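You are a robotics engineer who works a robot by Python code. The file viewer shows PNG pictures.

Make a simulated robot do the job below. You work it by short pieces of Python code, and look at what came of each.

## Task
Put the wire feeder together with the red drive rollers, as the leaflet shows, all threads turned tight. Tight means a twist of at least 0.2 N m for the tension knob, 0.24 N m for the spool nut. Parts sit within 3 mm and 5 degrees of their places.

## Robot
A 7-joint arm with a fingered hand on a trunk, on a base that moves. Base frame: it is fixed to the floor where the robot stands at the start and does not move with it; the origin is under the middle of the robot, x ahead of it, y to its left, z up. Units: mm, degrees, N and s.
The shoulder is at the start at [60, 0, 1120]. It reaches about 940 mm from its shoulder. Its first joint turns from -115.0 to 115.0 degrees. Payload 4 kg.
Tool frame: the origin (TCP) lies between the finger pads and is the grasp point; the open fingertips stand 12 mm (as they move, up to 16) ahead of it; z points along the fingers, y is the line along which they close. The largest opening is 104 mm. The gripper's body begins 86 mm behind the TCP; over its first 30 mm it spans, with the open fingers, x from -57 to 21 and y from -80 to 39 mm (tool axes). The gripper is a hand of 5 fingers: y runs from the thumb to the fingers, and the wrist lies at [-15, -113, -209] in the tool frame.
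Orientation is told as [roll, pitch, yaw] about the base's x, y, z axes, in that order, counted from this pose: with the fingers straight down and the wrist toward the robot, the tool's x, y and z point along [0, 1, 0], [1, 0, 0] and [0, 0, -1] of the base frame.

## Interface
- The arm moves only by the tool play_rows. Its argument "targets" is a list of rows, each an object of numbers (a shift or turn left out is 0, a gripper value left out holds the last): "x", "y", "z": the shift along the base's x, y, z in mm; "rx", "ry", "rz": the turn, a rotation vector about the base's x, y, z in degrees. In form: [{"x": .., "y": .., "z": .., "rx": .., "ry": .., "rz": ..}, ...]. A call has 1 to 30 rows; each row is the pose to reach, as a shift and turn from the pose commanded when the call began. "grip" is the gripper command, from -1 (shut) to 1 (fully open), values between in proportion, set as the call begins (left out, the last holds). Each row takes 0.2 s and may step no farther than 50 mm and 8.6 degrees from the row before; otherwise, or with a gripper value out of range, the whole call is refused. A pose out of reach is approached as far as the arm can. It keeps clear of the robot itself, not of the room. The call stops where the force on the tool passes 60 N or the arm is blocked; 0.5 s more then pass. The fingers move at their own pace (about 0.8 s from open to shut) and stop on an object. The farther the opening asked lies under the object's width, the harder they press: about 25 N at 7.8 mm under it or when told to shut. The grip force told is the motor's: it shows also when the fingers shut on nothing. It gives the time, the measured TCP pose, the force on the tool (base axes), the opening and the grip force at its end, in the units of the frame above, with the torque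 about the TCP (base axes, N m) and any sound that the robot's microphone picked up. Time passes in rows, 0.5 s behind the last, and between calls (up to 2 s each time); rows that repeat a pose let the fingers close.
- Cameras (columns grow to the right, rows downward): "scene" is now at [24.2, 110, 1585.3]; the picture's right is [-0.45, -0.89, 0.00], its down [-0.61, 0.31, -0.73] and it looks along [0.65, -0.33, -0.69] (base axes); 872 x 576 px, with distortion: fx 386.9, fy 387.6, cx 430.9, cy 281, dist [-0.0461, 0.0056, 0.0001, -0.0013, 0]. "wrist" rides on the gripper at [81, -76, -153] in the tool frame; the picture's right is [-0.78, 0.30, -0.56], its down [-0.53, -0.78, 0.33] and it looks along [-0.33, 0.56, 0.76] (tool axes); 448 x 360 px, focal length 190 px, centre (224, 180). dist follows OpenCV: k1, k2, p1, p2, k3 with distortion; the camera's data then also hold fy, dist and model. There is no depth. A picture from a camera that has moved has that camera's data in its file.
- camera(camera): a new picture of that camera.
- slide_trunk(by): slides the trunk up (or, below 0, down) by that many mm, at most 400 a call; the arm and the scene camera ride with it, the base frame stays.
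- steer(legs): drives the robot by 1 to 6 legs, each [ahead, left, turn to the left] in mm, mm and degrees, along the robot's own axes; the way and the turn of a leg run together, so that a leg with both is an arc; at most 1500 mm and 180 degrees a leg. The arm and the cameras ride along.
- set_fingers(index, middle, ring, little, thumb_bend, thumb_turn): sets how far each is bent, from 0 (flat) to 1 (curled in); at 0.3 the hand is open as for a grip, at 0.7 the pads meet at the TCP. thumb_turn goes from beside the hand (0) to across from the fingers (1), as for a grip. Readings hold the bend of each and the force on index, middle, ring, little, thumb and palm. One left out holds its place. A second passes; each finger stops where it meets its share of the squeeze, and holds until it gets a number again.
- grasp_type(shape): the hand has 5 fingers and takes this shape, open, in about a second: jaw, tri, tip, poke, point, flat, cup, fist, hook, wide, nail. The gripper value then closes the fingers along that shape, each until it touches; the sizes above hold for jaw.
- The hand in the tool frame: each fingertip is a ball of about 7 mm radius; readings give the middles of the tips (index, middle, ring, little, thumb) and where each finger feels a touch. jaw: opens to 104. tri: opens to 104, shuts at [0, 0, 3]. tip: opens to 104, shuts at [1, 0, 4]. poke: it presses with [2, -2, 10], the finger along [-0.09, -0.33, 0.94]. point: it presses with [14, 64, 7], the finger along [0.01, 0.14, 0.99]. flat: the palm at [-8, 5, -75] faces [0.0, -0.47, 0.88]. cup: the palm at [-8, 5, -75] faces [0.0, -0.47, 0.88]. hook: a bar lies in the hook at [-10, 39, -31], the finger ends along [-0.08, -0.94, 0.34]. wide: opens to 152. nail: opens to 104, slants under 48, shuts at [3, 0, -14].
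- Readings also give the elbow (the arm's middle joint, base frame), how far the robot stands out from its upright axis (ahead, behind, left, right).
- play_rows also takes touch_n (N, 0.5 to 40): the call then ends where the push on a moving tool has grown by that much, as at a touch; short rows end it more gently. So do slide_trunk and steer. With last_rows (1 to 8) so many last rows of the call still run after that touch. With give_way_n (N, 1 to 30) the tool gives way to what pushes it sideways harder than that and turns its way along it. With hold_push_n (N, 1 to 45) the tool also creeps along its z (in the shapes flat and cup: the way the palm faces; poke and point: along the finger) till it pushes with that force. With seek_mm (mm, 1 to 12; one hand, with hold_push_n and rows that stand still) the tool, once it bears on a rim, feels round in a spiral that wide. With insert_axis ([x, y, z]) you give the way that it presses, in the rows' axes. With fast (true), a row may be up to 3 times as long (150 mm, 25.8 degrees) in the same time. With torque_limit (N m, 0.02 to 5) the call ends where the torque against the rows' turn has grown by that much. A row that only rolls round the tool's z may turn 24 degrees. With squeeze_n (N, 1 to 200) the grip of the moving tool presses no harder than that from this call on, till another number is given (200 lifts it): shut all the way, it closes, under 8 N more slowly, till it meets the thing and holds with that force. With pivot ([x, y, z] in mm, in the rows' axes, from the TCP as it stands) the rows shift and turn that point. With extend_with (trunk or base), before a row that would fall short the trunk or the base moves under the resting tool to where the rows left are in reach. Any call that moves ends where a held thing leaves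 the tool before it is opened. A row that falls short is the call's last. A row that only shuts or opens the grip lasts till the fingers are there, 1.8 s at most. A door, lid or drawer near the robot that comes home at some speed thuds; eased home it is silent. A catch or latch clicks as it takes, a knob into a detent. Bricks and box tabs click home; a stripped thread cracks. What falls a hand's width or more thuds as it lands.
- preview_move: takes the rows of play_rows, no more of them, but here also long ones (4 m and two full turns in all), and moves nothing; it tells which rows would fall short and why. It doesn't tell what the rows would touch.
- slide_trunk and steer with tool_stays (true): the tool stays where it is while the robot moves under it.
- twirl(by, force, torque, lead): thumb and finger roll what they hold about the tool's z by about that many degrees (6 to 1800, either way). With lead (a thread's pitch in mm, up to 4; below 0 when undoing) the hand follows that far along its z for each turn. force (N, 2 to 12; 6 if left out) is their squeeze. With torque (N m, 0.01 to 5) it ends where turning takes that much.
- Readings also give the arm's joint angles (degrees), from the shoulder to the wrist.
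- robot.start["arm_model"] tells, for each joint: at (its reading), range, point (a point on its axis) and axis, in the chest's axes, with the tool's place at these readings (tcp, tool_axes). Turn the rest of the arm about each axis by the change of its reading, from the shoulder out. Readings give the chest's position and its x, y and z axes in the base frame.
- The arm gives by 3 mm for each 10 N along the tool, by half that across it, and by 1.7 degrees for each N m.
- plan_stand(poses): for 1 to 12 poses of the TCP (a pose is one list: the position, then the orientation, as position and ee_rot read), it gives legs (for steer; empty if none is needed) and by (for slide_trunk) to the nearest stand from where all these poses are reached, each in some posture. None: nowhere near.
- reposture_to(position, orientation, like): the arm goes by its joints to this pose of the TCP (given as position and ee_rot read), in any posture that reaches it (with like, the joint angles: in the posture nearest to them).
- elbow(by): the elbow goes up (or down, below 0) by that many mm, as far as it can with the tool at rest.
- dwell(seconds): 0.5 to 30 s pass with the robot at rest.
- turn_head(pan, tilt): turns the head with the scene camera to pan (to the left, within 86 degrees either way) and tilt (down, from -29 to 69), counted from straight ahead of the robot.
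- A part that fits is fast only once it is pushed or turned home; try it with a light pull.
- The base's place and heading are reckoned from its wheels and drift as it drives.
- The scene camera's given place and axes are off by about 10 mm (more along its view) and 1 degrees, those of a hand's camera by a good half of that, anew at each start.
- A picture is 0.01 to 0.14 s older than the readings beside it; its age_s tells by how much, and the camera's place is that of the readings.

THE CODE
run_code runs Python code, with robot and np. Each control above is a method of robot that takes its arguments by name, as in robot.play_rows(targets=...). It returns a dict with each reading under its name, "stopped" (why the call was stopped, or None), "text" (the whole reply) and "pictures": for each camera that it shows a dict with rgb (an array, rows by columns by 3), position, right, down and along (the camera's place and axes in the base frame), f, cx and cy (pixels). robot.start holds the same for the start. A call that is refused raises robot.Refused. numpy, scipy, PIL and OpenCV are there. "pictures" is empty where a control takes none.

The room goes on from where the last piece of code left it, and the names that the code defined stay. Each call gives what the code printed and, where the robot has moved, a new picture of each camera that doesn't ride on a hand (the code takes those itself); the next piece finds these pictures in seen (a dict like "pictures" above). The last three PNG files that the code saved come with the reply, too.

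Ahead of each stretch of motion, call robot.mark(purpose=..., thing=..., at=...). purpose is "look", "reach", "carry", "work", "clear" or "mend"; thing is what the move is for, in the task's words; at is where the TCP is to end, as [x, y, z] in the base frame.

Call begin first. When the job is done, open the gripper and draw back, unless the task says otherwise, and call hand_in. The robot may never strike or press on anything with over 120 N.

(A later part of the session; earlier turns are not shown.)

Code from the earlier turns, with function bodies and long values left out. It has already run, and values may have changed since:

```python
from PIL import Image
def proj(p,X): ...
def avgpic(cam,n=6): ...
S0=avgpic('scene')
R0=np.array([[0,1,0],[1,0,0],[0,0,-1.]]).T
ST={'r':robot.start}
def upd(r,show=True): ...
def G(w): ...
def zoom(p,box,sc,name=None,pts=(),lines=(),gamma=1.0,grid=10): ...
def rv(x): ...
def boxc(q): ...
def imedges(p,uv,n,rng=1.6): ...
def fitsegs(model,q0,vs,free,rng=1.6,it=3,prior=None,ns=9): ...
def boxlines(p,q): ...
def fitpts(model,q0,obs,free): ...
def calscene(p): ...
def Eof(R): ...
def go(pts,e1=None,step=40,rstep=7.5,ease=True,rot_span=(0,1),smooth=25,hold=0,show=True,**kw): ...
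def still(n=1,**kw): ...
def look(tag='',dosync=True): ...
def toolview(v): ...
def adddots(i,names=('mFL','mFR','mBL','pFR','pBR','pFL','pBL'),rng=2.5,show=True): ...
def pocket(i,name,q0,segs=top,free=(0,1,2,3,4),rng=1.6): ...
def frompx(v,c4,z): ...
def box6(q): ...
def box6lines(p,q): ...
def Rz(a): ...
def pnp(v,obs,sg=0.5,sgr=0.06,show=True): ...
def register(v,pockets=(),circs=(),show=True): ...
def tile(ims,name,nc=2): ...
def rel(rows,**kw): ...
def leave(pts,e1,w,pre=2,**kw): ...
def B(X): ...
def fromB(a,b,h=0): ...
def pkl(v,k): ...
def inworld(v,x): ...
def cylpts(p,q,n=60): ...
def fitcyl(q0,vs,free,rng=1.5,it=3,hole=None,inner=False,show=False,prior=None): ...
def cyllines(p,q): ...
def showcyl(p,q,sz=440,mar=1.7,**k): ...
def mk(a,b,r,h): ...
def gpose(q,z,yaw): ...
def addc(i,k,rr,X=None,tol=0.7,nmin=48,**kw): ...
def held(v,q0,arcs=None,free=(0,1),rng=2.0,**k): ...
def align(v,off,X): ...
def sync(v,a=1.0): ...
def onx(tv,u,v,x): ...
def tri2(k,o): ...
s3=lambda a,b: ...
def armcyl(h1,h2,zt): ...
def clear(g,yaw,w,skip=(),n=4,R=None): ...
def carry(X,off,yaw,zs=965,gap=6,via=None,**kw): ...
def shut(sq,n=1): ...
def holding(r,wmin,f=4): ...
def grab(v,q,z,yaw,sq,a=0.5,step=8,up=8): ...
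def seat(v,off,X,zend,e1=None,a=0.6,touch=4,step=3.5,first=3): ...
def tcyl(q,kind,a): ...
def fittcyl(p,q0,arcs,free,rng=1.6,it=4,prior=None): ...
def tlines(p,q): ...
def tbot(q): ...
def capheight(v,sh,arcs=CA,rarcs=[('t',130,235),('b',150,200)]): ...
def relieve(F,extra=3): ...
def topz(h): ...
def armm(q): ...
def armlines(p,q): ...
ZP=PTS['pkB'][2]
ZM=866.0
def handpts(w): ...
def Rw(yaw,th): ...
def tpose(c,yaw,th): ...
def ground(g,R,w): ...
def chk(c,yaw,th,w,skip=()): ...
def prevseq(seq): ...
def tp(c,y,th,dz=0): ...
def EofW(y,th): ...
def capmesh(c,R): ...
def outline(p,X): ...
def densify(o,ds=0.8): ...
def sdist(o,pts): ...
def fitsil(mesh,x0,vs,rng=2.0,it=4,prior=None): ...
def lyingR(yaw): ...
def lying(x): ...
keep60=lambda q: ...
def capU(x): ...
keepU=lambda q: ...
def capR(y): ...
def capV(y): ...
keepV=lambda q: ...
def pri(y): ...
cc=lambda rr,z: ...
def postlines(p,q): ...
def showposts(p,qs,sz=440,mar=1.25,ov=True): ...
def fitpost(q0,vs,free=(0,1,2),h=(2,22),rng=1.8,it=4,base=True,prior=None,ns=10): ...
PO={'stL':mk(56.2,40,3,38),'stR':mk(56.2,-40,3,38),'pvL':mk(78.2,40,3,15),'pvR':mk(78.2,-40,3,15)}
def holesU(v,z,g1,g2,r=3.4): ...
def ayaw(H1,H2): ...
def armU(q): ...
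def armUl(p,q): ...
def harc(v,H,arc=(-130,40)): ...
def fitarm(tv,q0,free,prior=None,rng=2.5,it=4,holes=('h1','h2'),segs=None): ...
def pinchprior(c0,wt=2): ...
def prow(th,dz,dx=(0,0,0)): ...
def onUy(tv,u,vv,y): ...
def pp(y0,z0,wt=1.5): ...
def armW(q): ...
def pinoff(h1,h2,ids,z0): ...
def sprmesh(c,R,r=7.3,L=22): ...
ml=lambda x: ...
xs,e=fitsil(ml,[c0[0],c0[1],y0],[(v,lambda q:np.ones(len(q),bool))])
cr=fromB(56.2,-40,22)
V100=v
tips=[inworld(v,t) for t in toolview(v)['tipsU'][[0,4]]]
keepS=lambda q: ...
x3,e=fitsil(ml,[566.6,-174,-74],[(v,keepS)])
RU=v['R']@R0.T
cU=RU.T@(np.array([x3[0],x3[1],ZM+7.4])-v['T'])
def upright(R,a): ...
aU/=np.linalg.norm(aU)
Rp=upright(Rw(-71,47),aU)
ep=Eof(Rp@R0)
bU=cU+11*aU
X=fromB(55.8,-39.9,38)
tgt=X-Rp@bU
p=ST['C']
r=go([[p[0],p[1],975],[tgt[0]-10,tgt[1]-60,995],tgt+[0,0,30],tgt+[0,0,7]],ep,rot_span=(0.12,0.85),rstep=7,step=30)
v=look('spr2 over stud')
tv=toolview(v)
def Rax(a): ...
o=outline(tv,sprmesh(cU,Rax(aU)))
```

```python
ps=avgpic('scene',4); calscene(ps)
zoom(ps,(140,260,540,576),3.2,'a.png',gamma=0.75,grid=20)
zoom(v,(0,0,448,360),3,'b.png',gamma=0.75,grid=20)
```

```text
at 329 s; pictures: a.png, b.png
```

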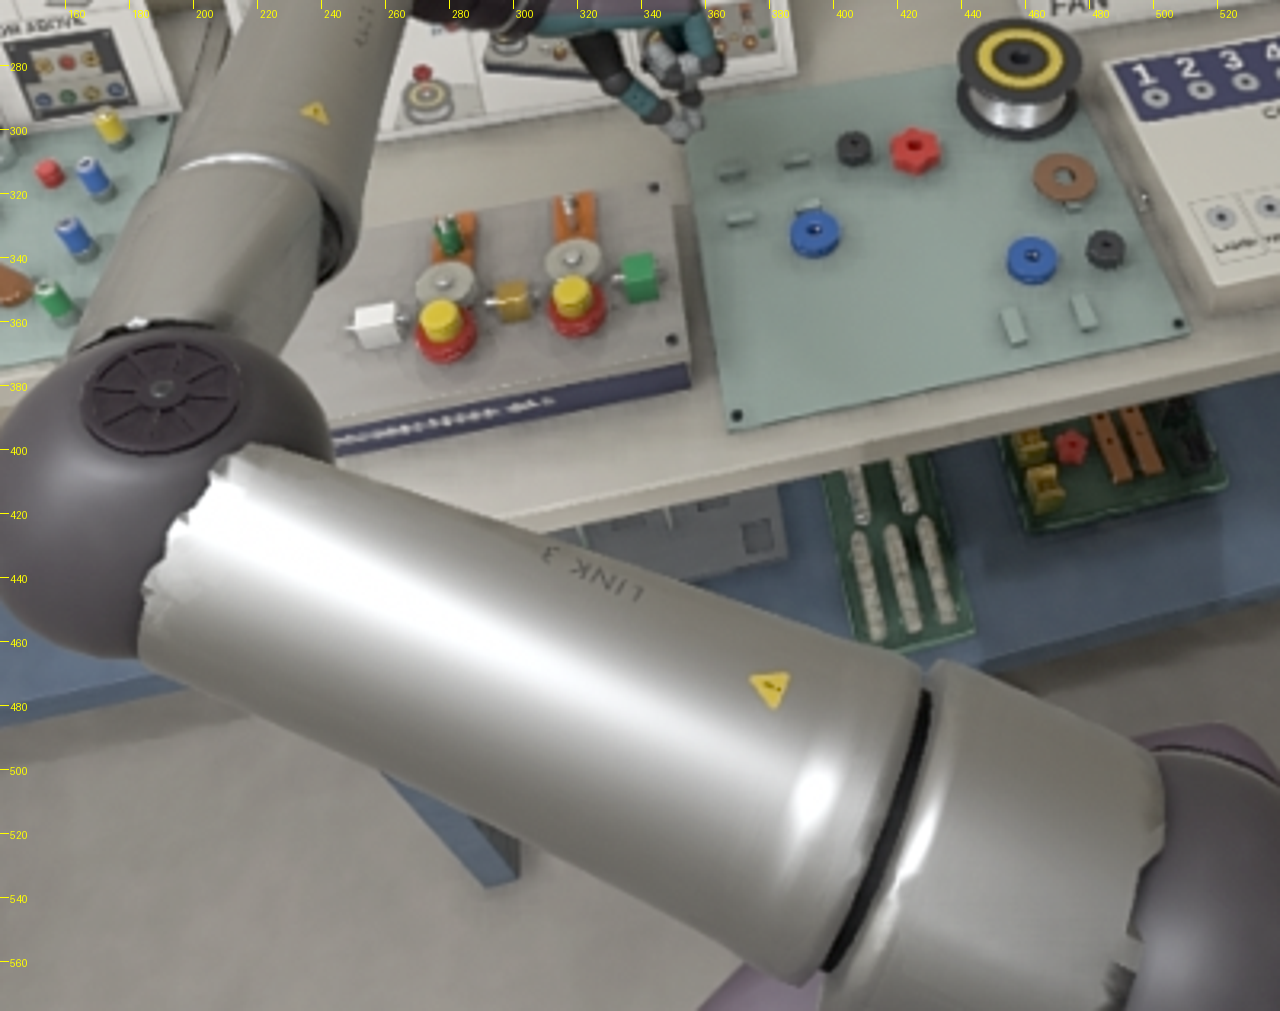

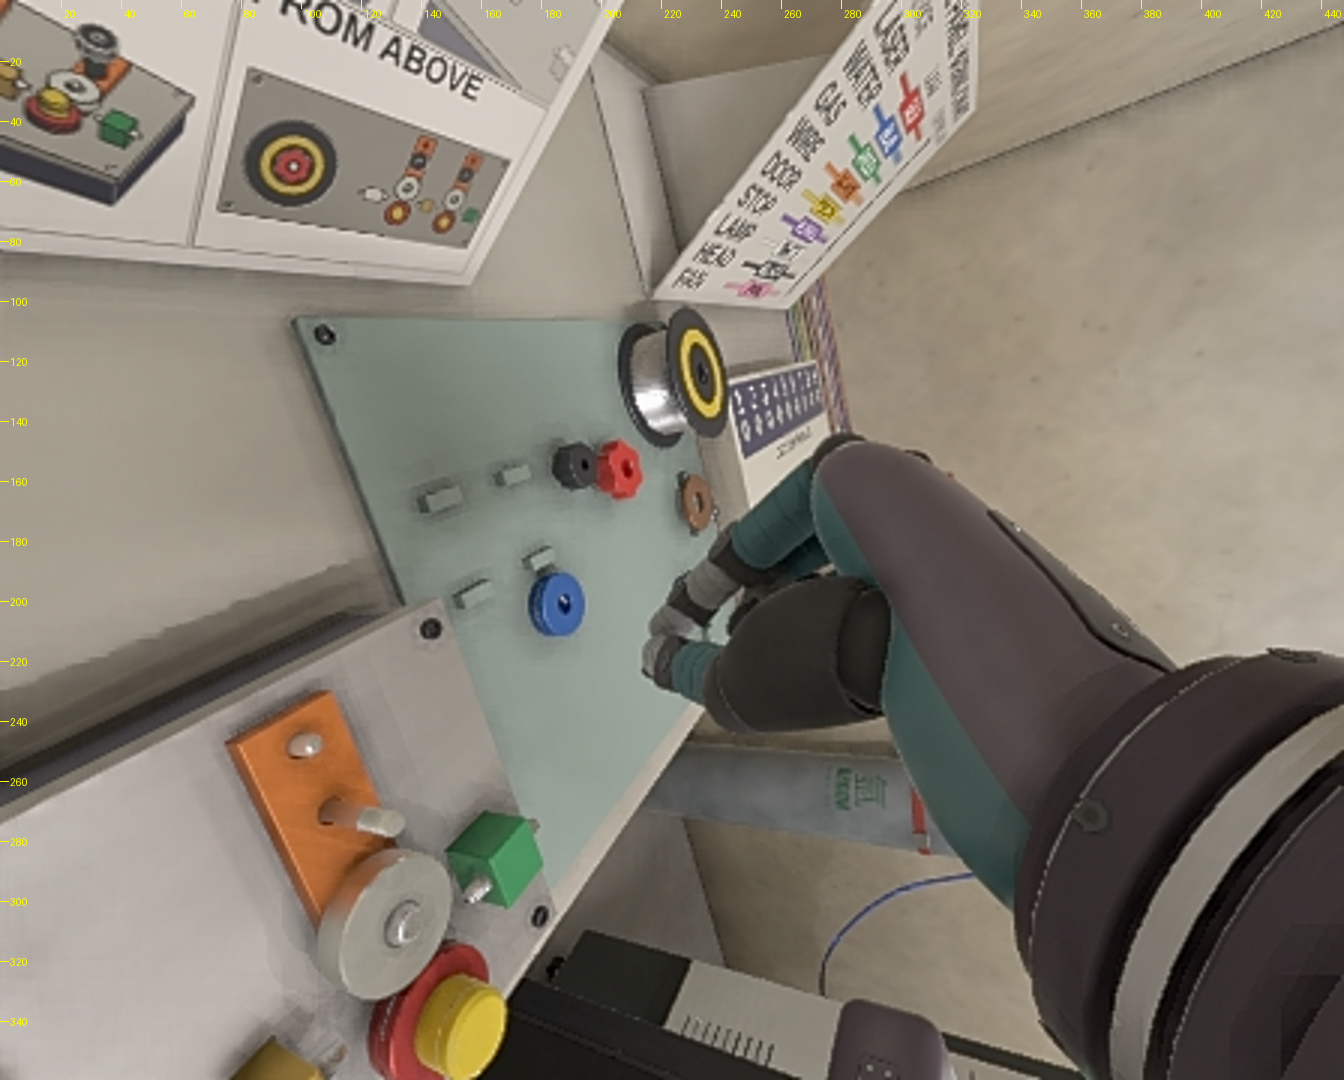

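```python
zoom(ps,(0,200,872,576),1.8,'a.png',gamma=0.75,grid=50)
zoom(ps,(480,200,872,576),3.2,'b.png',gamma=0.7,grid=20)
print(ST['r']['text'])
```

```text
t: 328.4
position: [599.2, -19.0, 992.2]
ee_rot: [-26.5, -3.8, -71.8]
force: [-0.2, 0.6, 0.9]
ft_torque: [0.0, 0.0, 0.0]
width: 0.0
gripper_force: 2.7
shape: tip
bend: [0.68, 0.93, 0.95, 0.96, 0.7, 1.0]
finger forces: [0.0, 0.0, 0.1, 0.0, 0.0, 0.0]
fingertips: [[0.6, 5.7, 4.8], [-8.6, -4.2, -47.4], [-25.3, -8.5, -56.2], [-35.9, -7.3, -62.2], [-0.1, -7.5, 2.7]]
joint angles: [-43.7, 74.6, -76.1, 64.7, 22.2, 80.7, 52.0]
elbow: [304.7, 234.0, 1213.5]
joints allow a turn about the tool's z of: [40.0, -170.0]
trunk travel left (down, up): [-700.0, 290.0]
robot x, y, heading: [0.9, 0.9, -0.3]
stands out: [685.0, 276.0, 313.0, 276.0]
chest position: [2.9, 1.5, 1120.3]
chest axes: [[1.0, 0.0, -0.0014], [0.0, 1.0, -0.0013], [0.0014, 0.0013, 1.0]]
head pan, tilt: [-27.1, 43.4]
heard: thud
stopped in row 18: the held thing left the tool; the commanded pose is now the measured one
at 329 s; pictures: a.png, b.png
```

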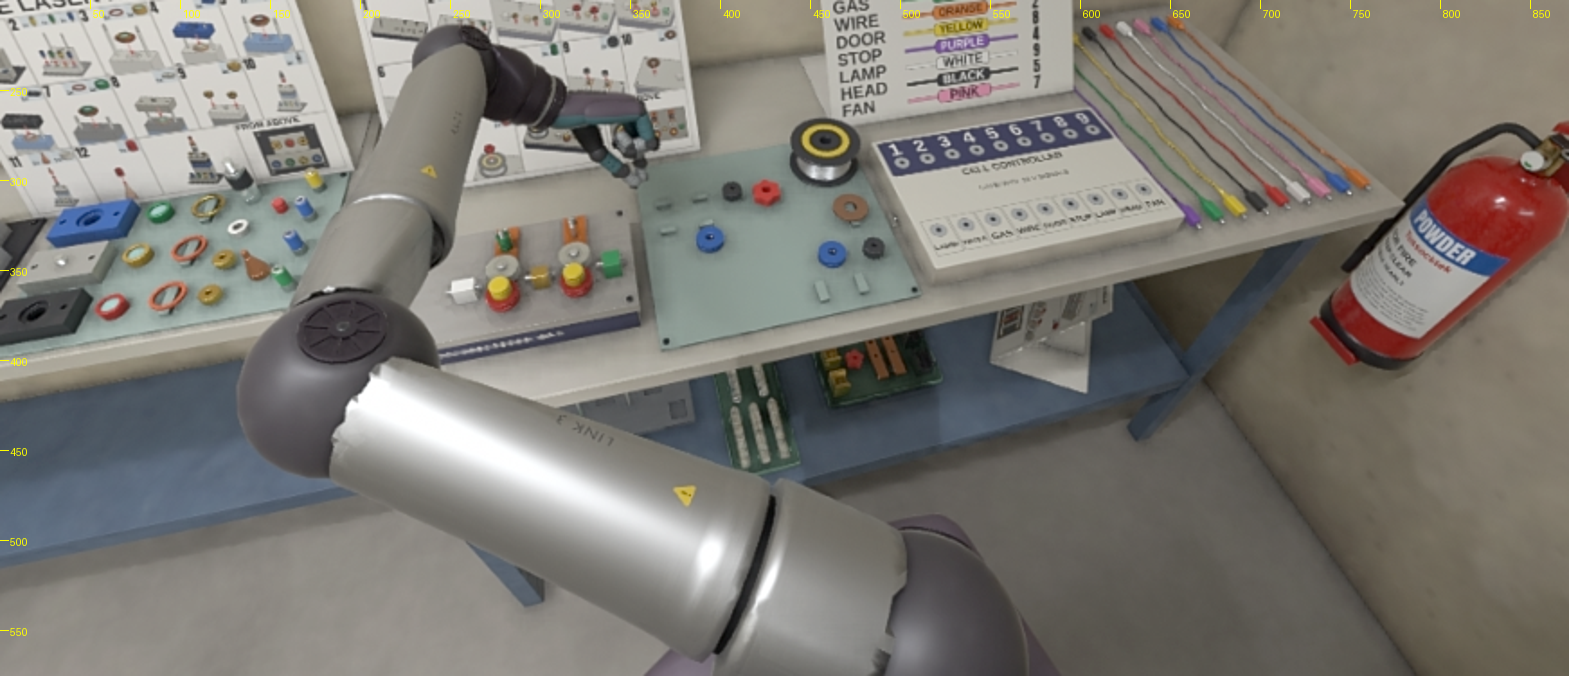

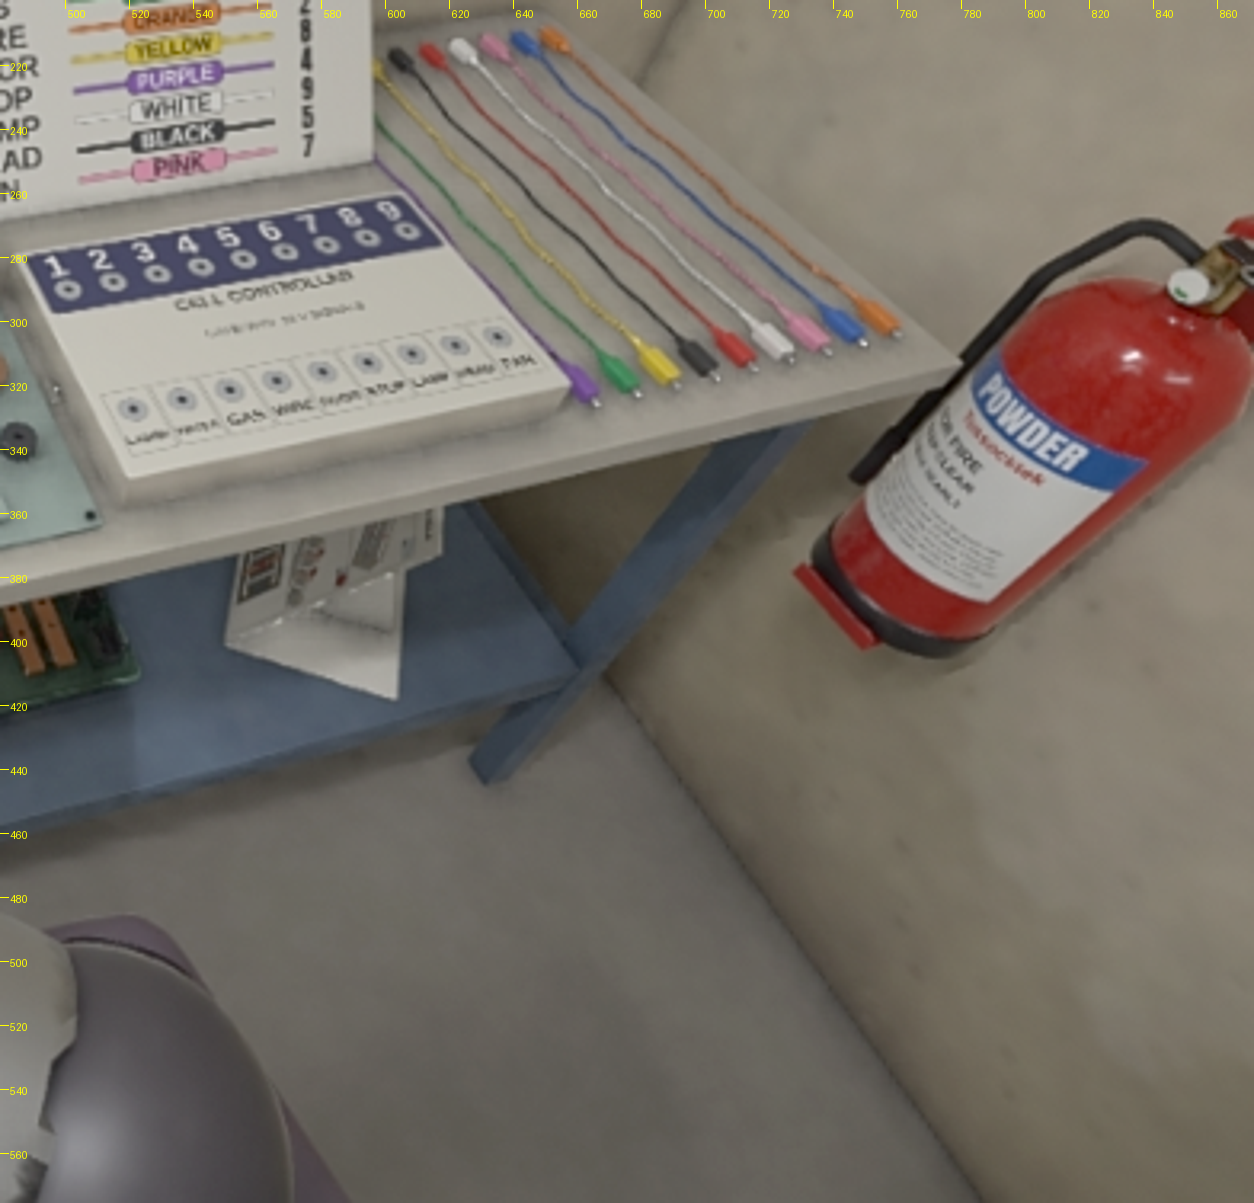

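```python
ps=avgpic('scene',8); calscene(ps)
tile([zoom(ps,(325,280,405,400),8,gamma=0.55),zoom(ps,(400,250,520,370),8,gamma=0.7)],'a.png')
a=ps['rgb'].astype(float); gmap=(a[...,1]-(a[...,0]+a[...,2])/2)/(a.sum(2)/3+15)
Image.fromarray(np.clip(gmap*700,0,255).astype(np.uint8)).resize((1308,864)).save('b.png')
```

```text
at 329 s; pictures: a.png, b.png
```

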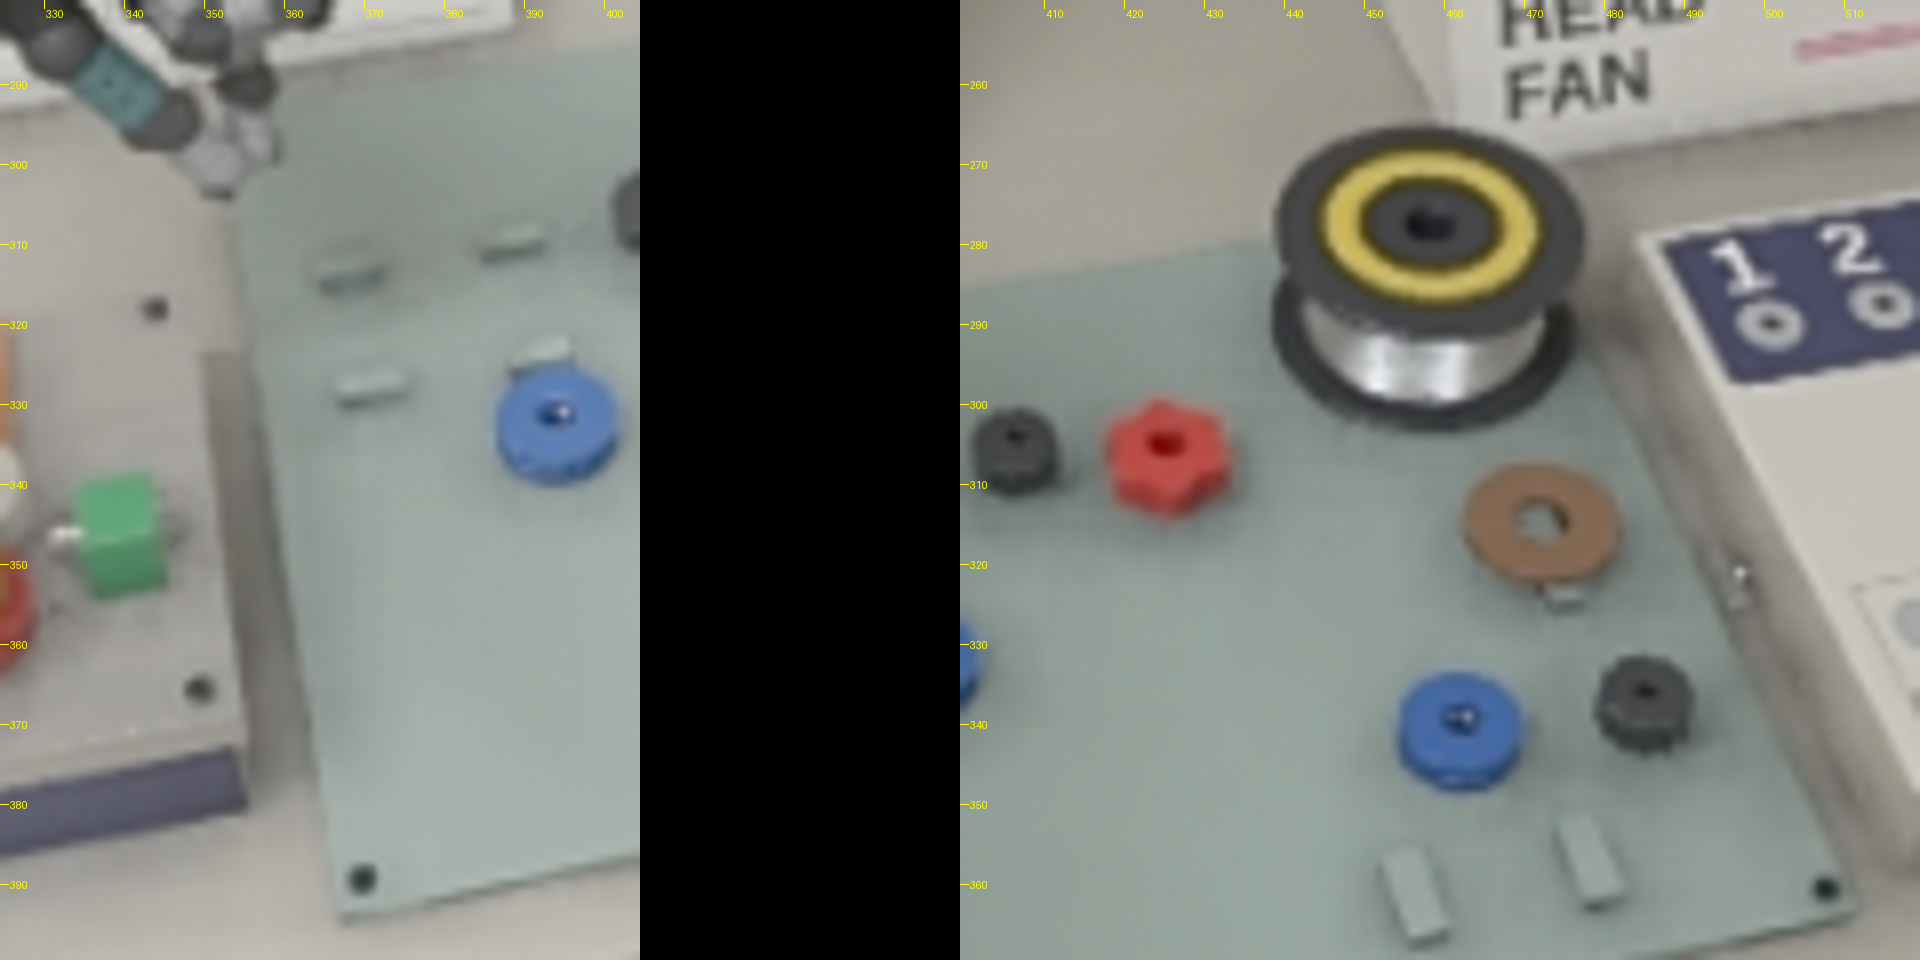

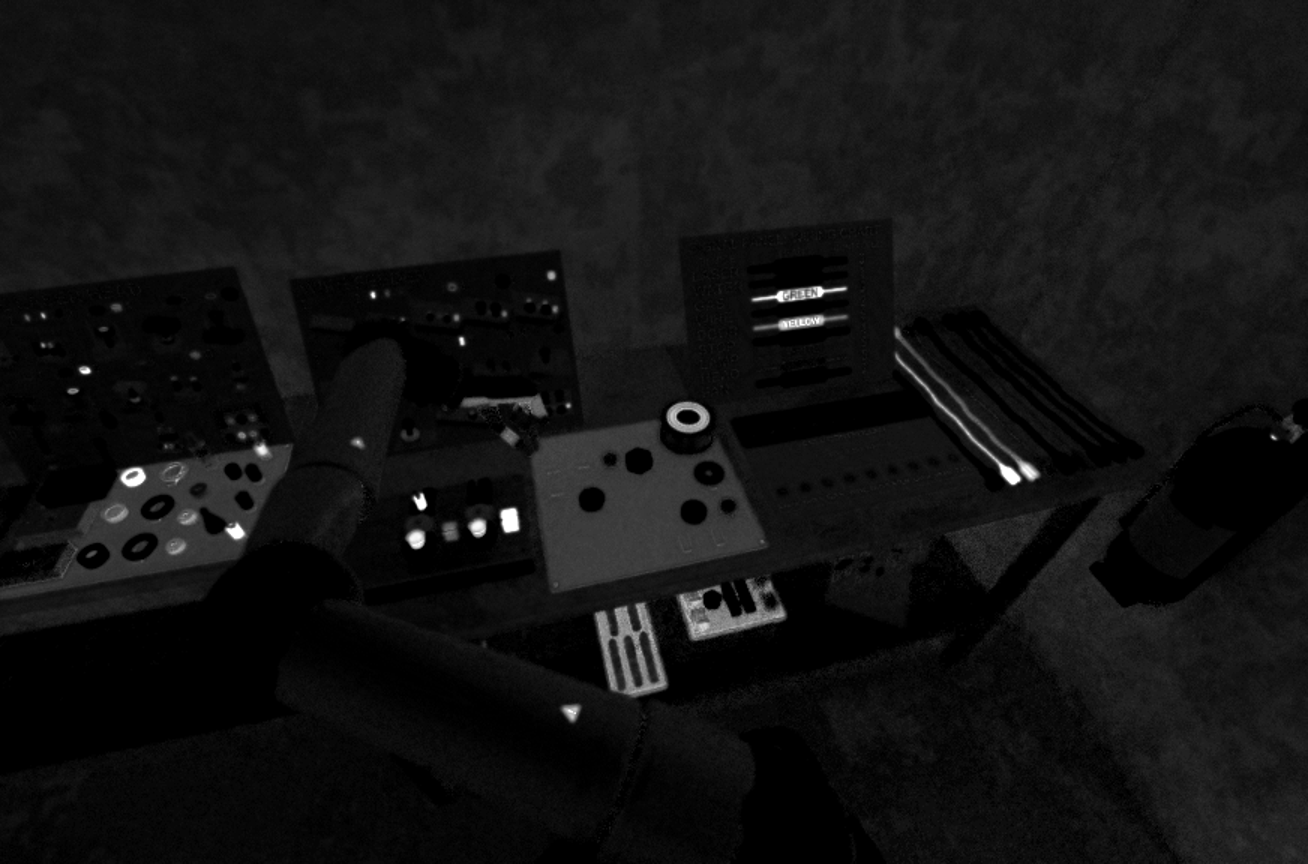

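```python
w=avgpic('wrist',6)
def gm(p):
    a=p['rgb'].astype(float); g=(a[...,1]-np.maximum(a[...,0],a[...,2]))/(a.sum(2)/3+15); return Image.fromarray(np.clip(g*600,0,255).astype(np.uint8)).convert('RGB')
tile([zoom(w,(0,0,448,360),2,gamma=0.55,grid=20),gm(w).resize((896,720))],'a.png')
tile([zoom(ps,(295,405,365,455),12,gamma=0.7)],'b.png',nc=1)
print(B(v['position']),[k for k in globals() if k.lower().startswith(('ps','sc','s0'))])
```

```text
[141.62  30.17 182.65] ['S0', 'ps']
at 329 s; pictures: a.png, b.png
```

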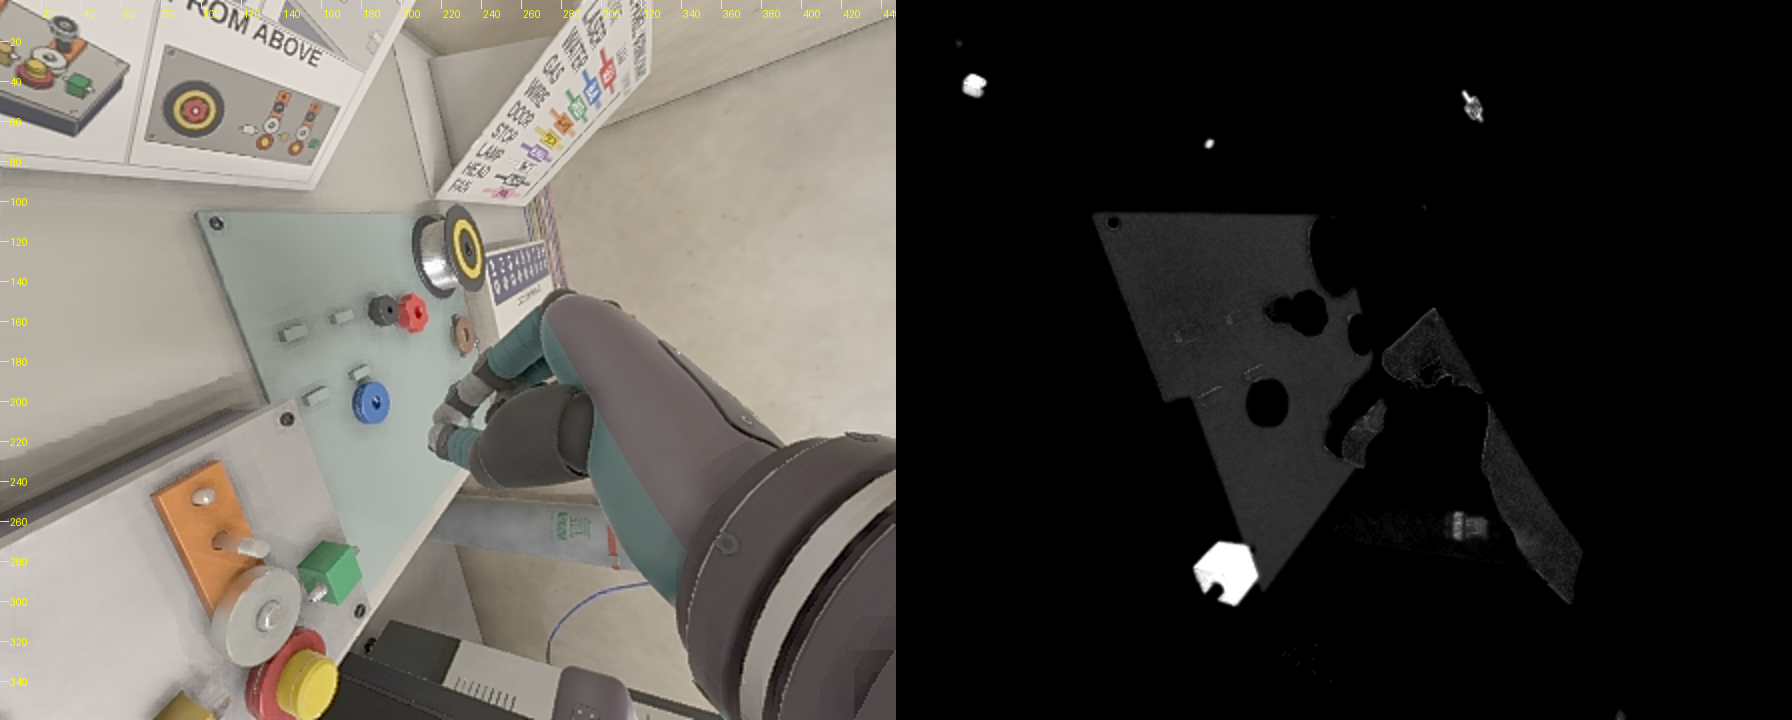

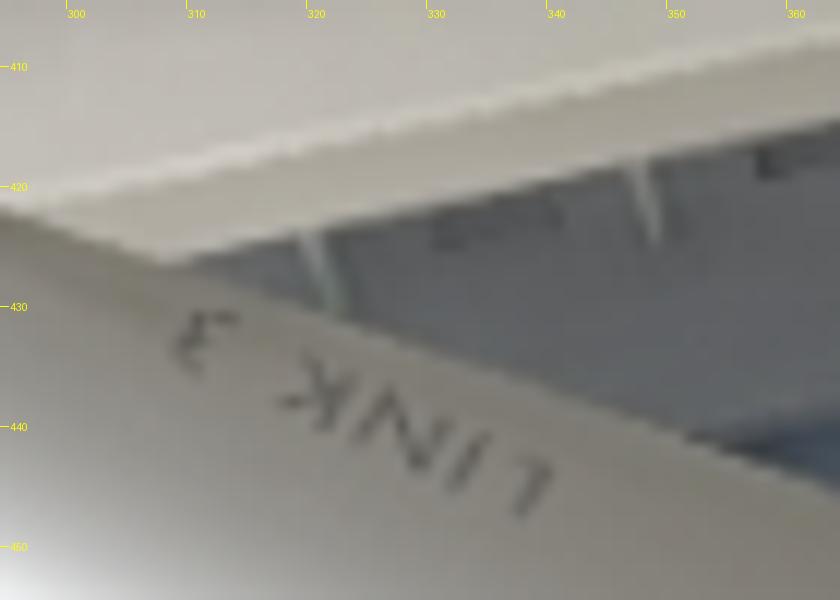

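```python
print(type(S0), S0.keys() if isinstance(S0,dict) else '')
s0=robot.start['pictures']['scene']
tile([zoom(s0,(270,400,400,480),7,gamma=0.7),zoom(ps,(270,400,400,480),7,gamma=0.7)],'a.png')
zoom(s0,(0,0,872,576),1.6,'b.png',gamma=0.8,grid=50)
```

```text
<class 'dict'> dict_keys(['position', 'right', 'down', 'along', 'f', 'cx', 'cy', 'fy', 'dist', 'model', 'age_s', 'rgb', 'given'])
at 329 s; pictures: a.png, b.png
```

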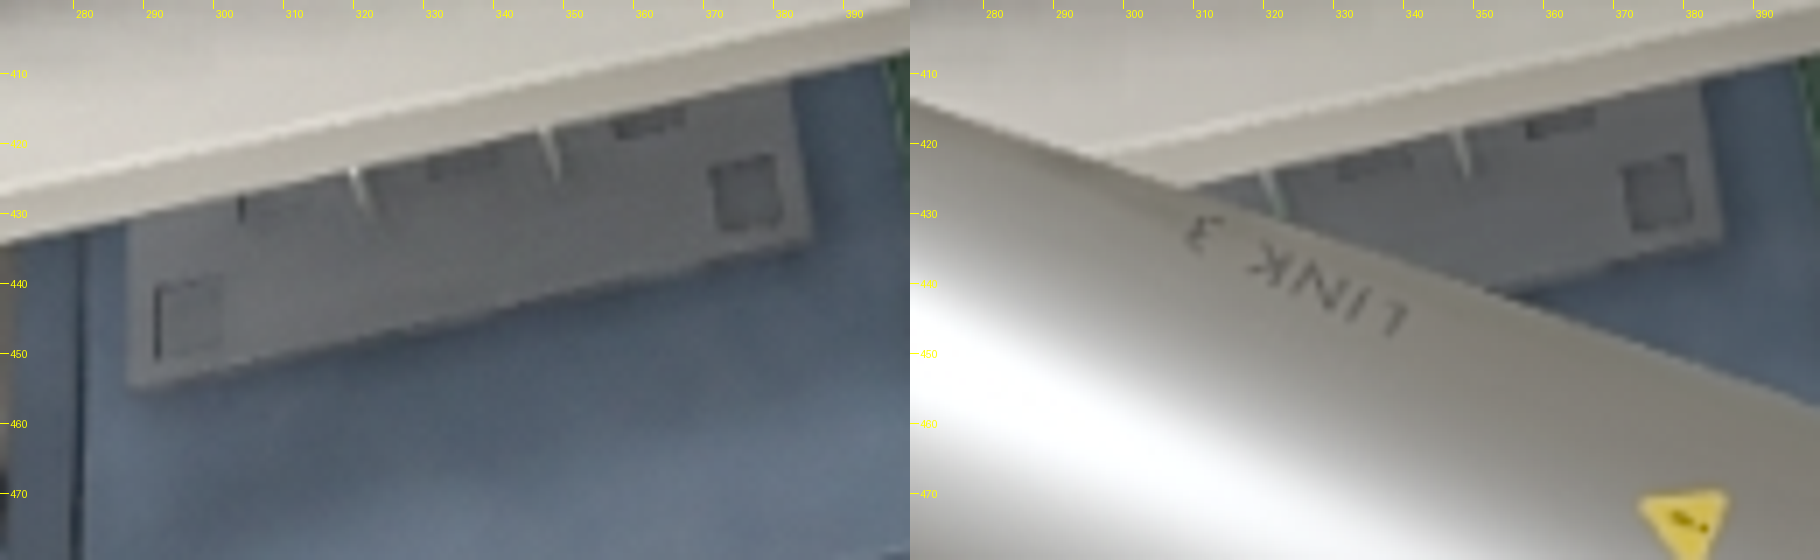

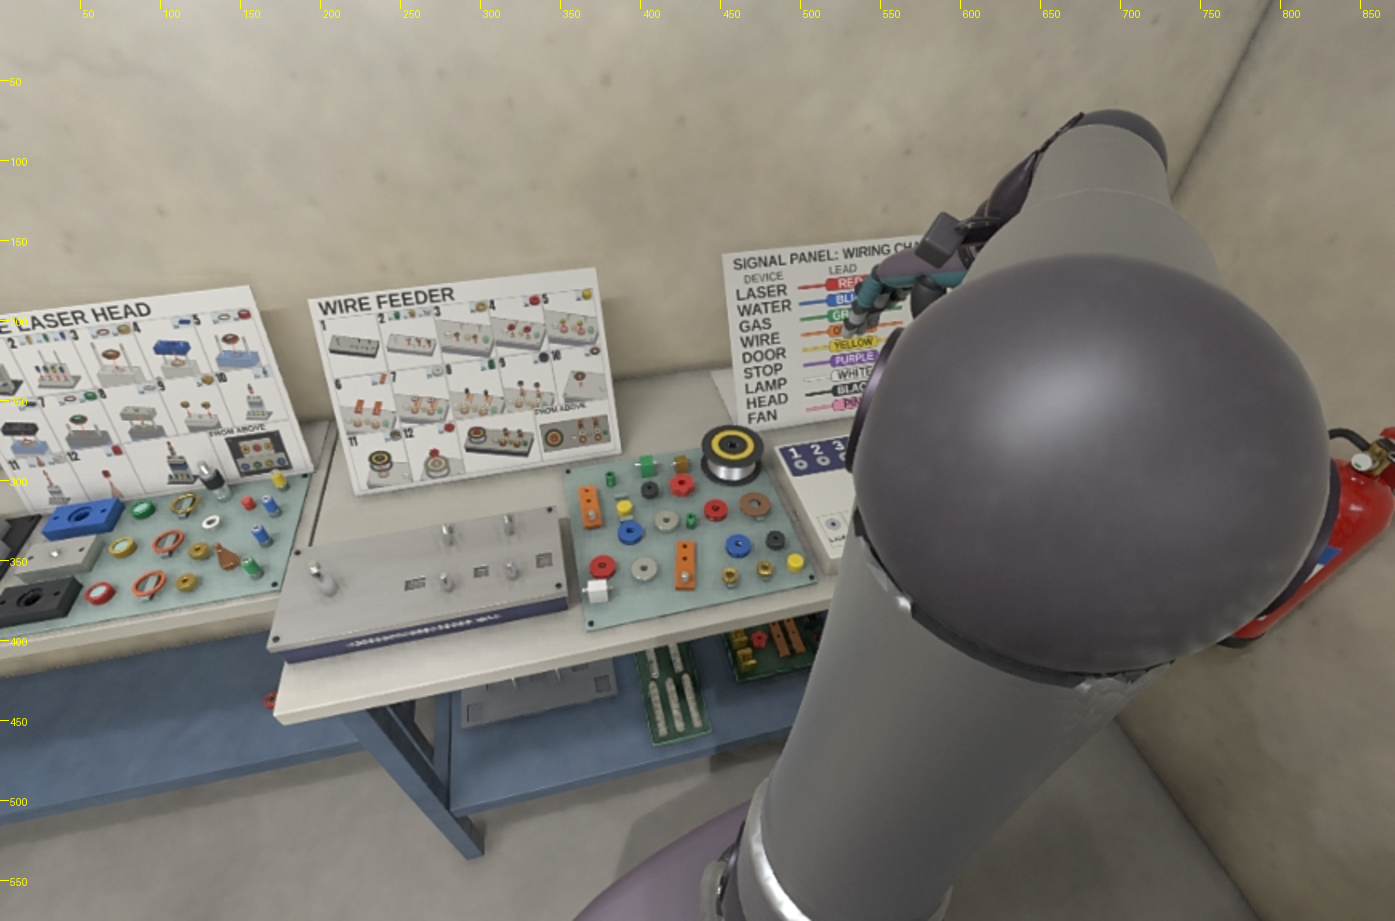

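```python
robot.mark(purpose='look',thing='dropped green spring',at=[480.,-170.,1020.])
r=go([[480,-170,1020]],[0,0,0],grip=G(30))
v=look('search'); V103=v
ps=avgpic('scene',6); calscene(ps)
zoom(ps,(140,260,540,576),3.2,'a.png',gamma=0.75,grid=20)
tile([zoom(v,(0,0,448,360),2,gamma=0.7,grid=20),gm(v).resize((896,720))],'b.png')
```

```text
t 332.4 pos [482.6, -169.8, 1019.6] rot [0.0, 0.3, -0.1] F [0.2, -0.4, 0.9] T [0.0, 0.01, -0.03] w 29.3 gf 0.0 ff [0.0, 0.0, 0.0, 0.0, 0.0, 0.0] stop None
   >> joints allow a turn about the tool's z of: [20.0, -180.0]
view 103 search T [ 482.09 -170.11 1019.28] E [ 0.04  0.3  -0.02] cmd [ 480. -170. 1020.] [0. 0. 0.] read-cam [1.01 0.61 0.65] tips [[0.1, 21.6, 4.3], [0.0, -23.2, 3.1]]
at 332 s; pictures: scene, a.png, b.png
```

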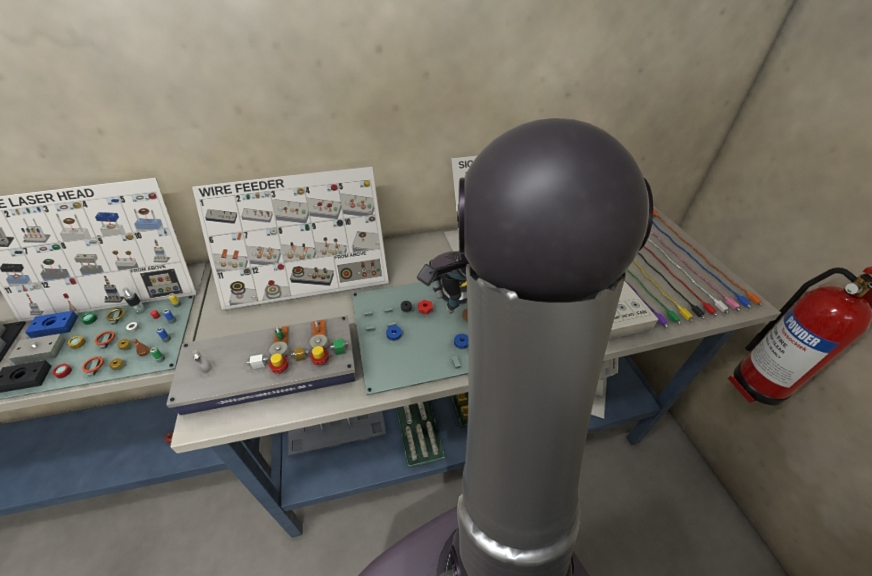

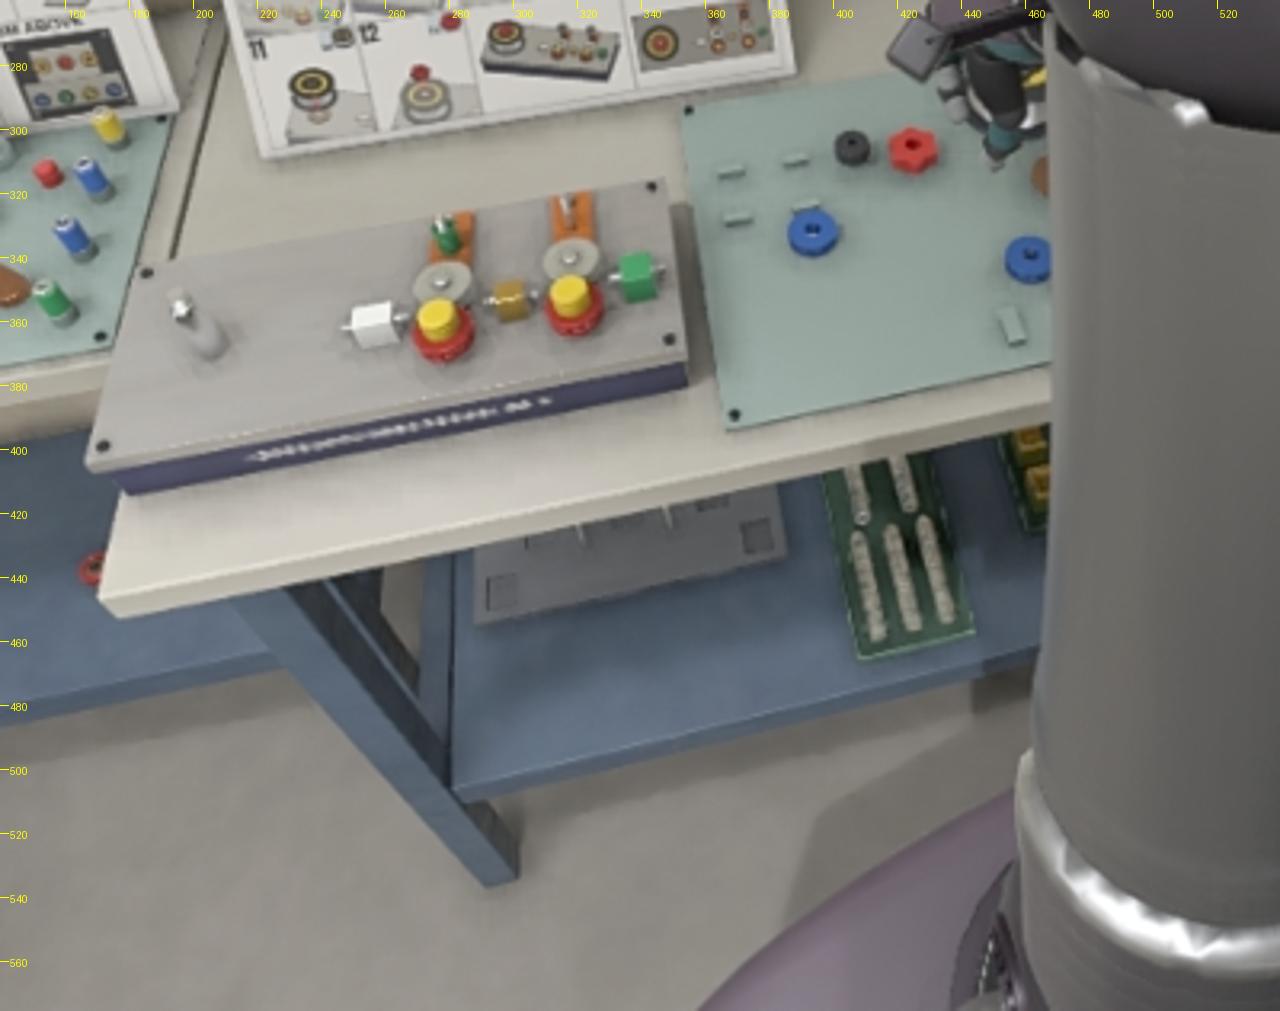

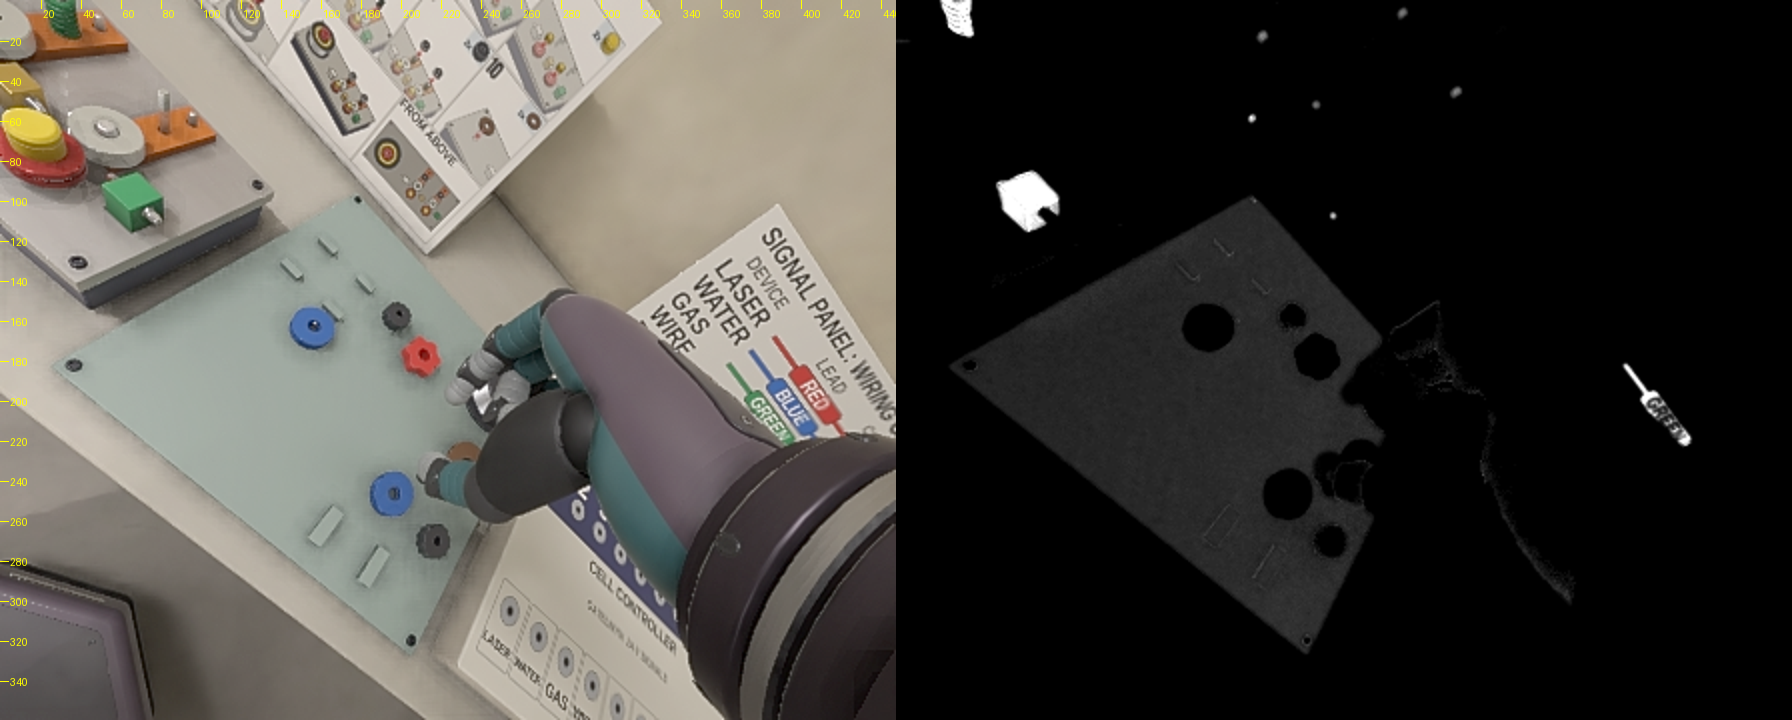

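```python
robot.mark(purpose='look',thing='dropped green spring',at=[480.,-170.,1020.])
r=upd(robot.turn_head(pan=25,tilt=69))
p1=avgpic('scene',4)
zoom(p1,(0,0,872,576),1.7,'a.png',gamma=0.7,grid=50)
gm(p1).resize((1308,864)).save('b.png')
```

```text
t 334.1 pos [483.1, -171.1, 1019.5] rot [0.1, -0.1, 0.0] F [-0.9, 0.0, 0.0] T [0.0, 0.0, -0.03] w 29.3 gf 0.2 ff [0.0, 0.1, 0.0, 0.0, 0.0, 0.0] stop None
at 334 s; pictures: scene, a.png, b.png
```

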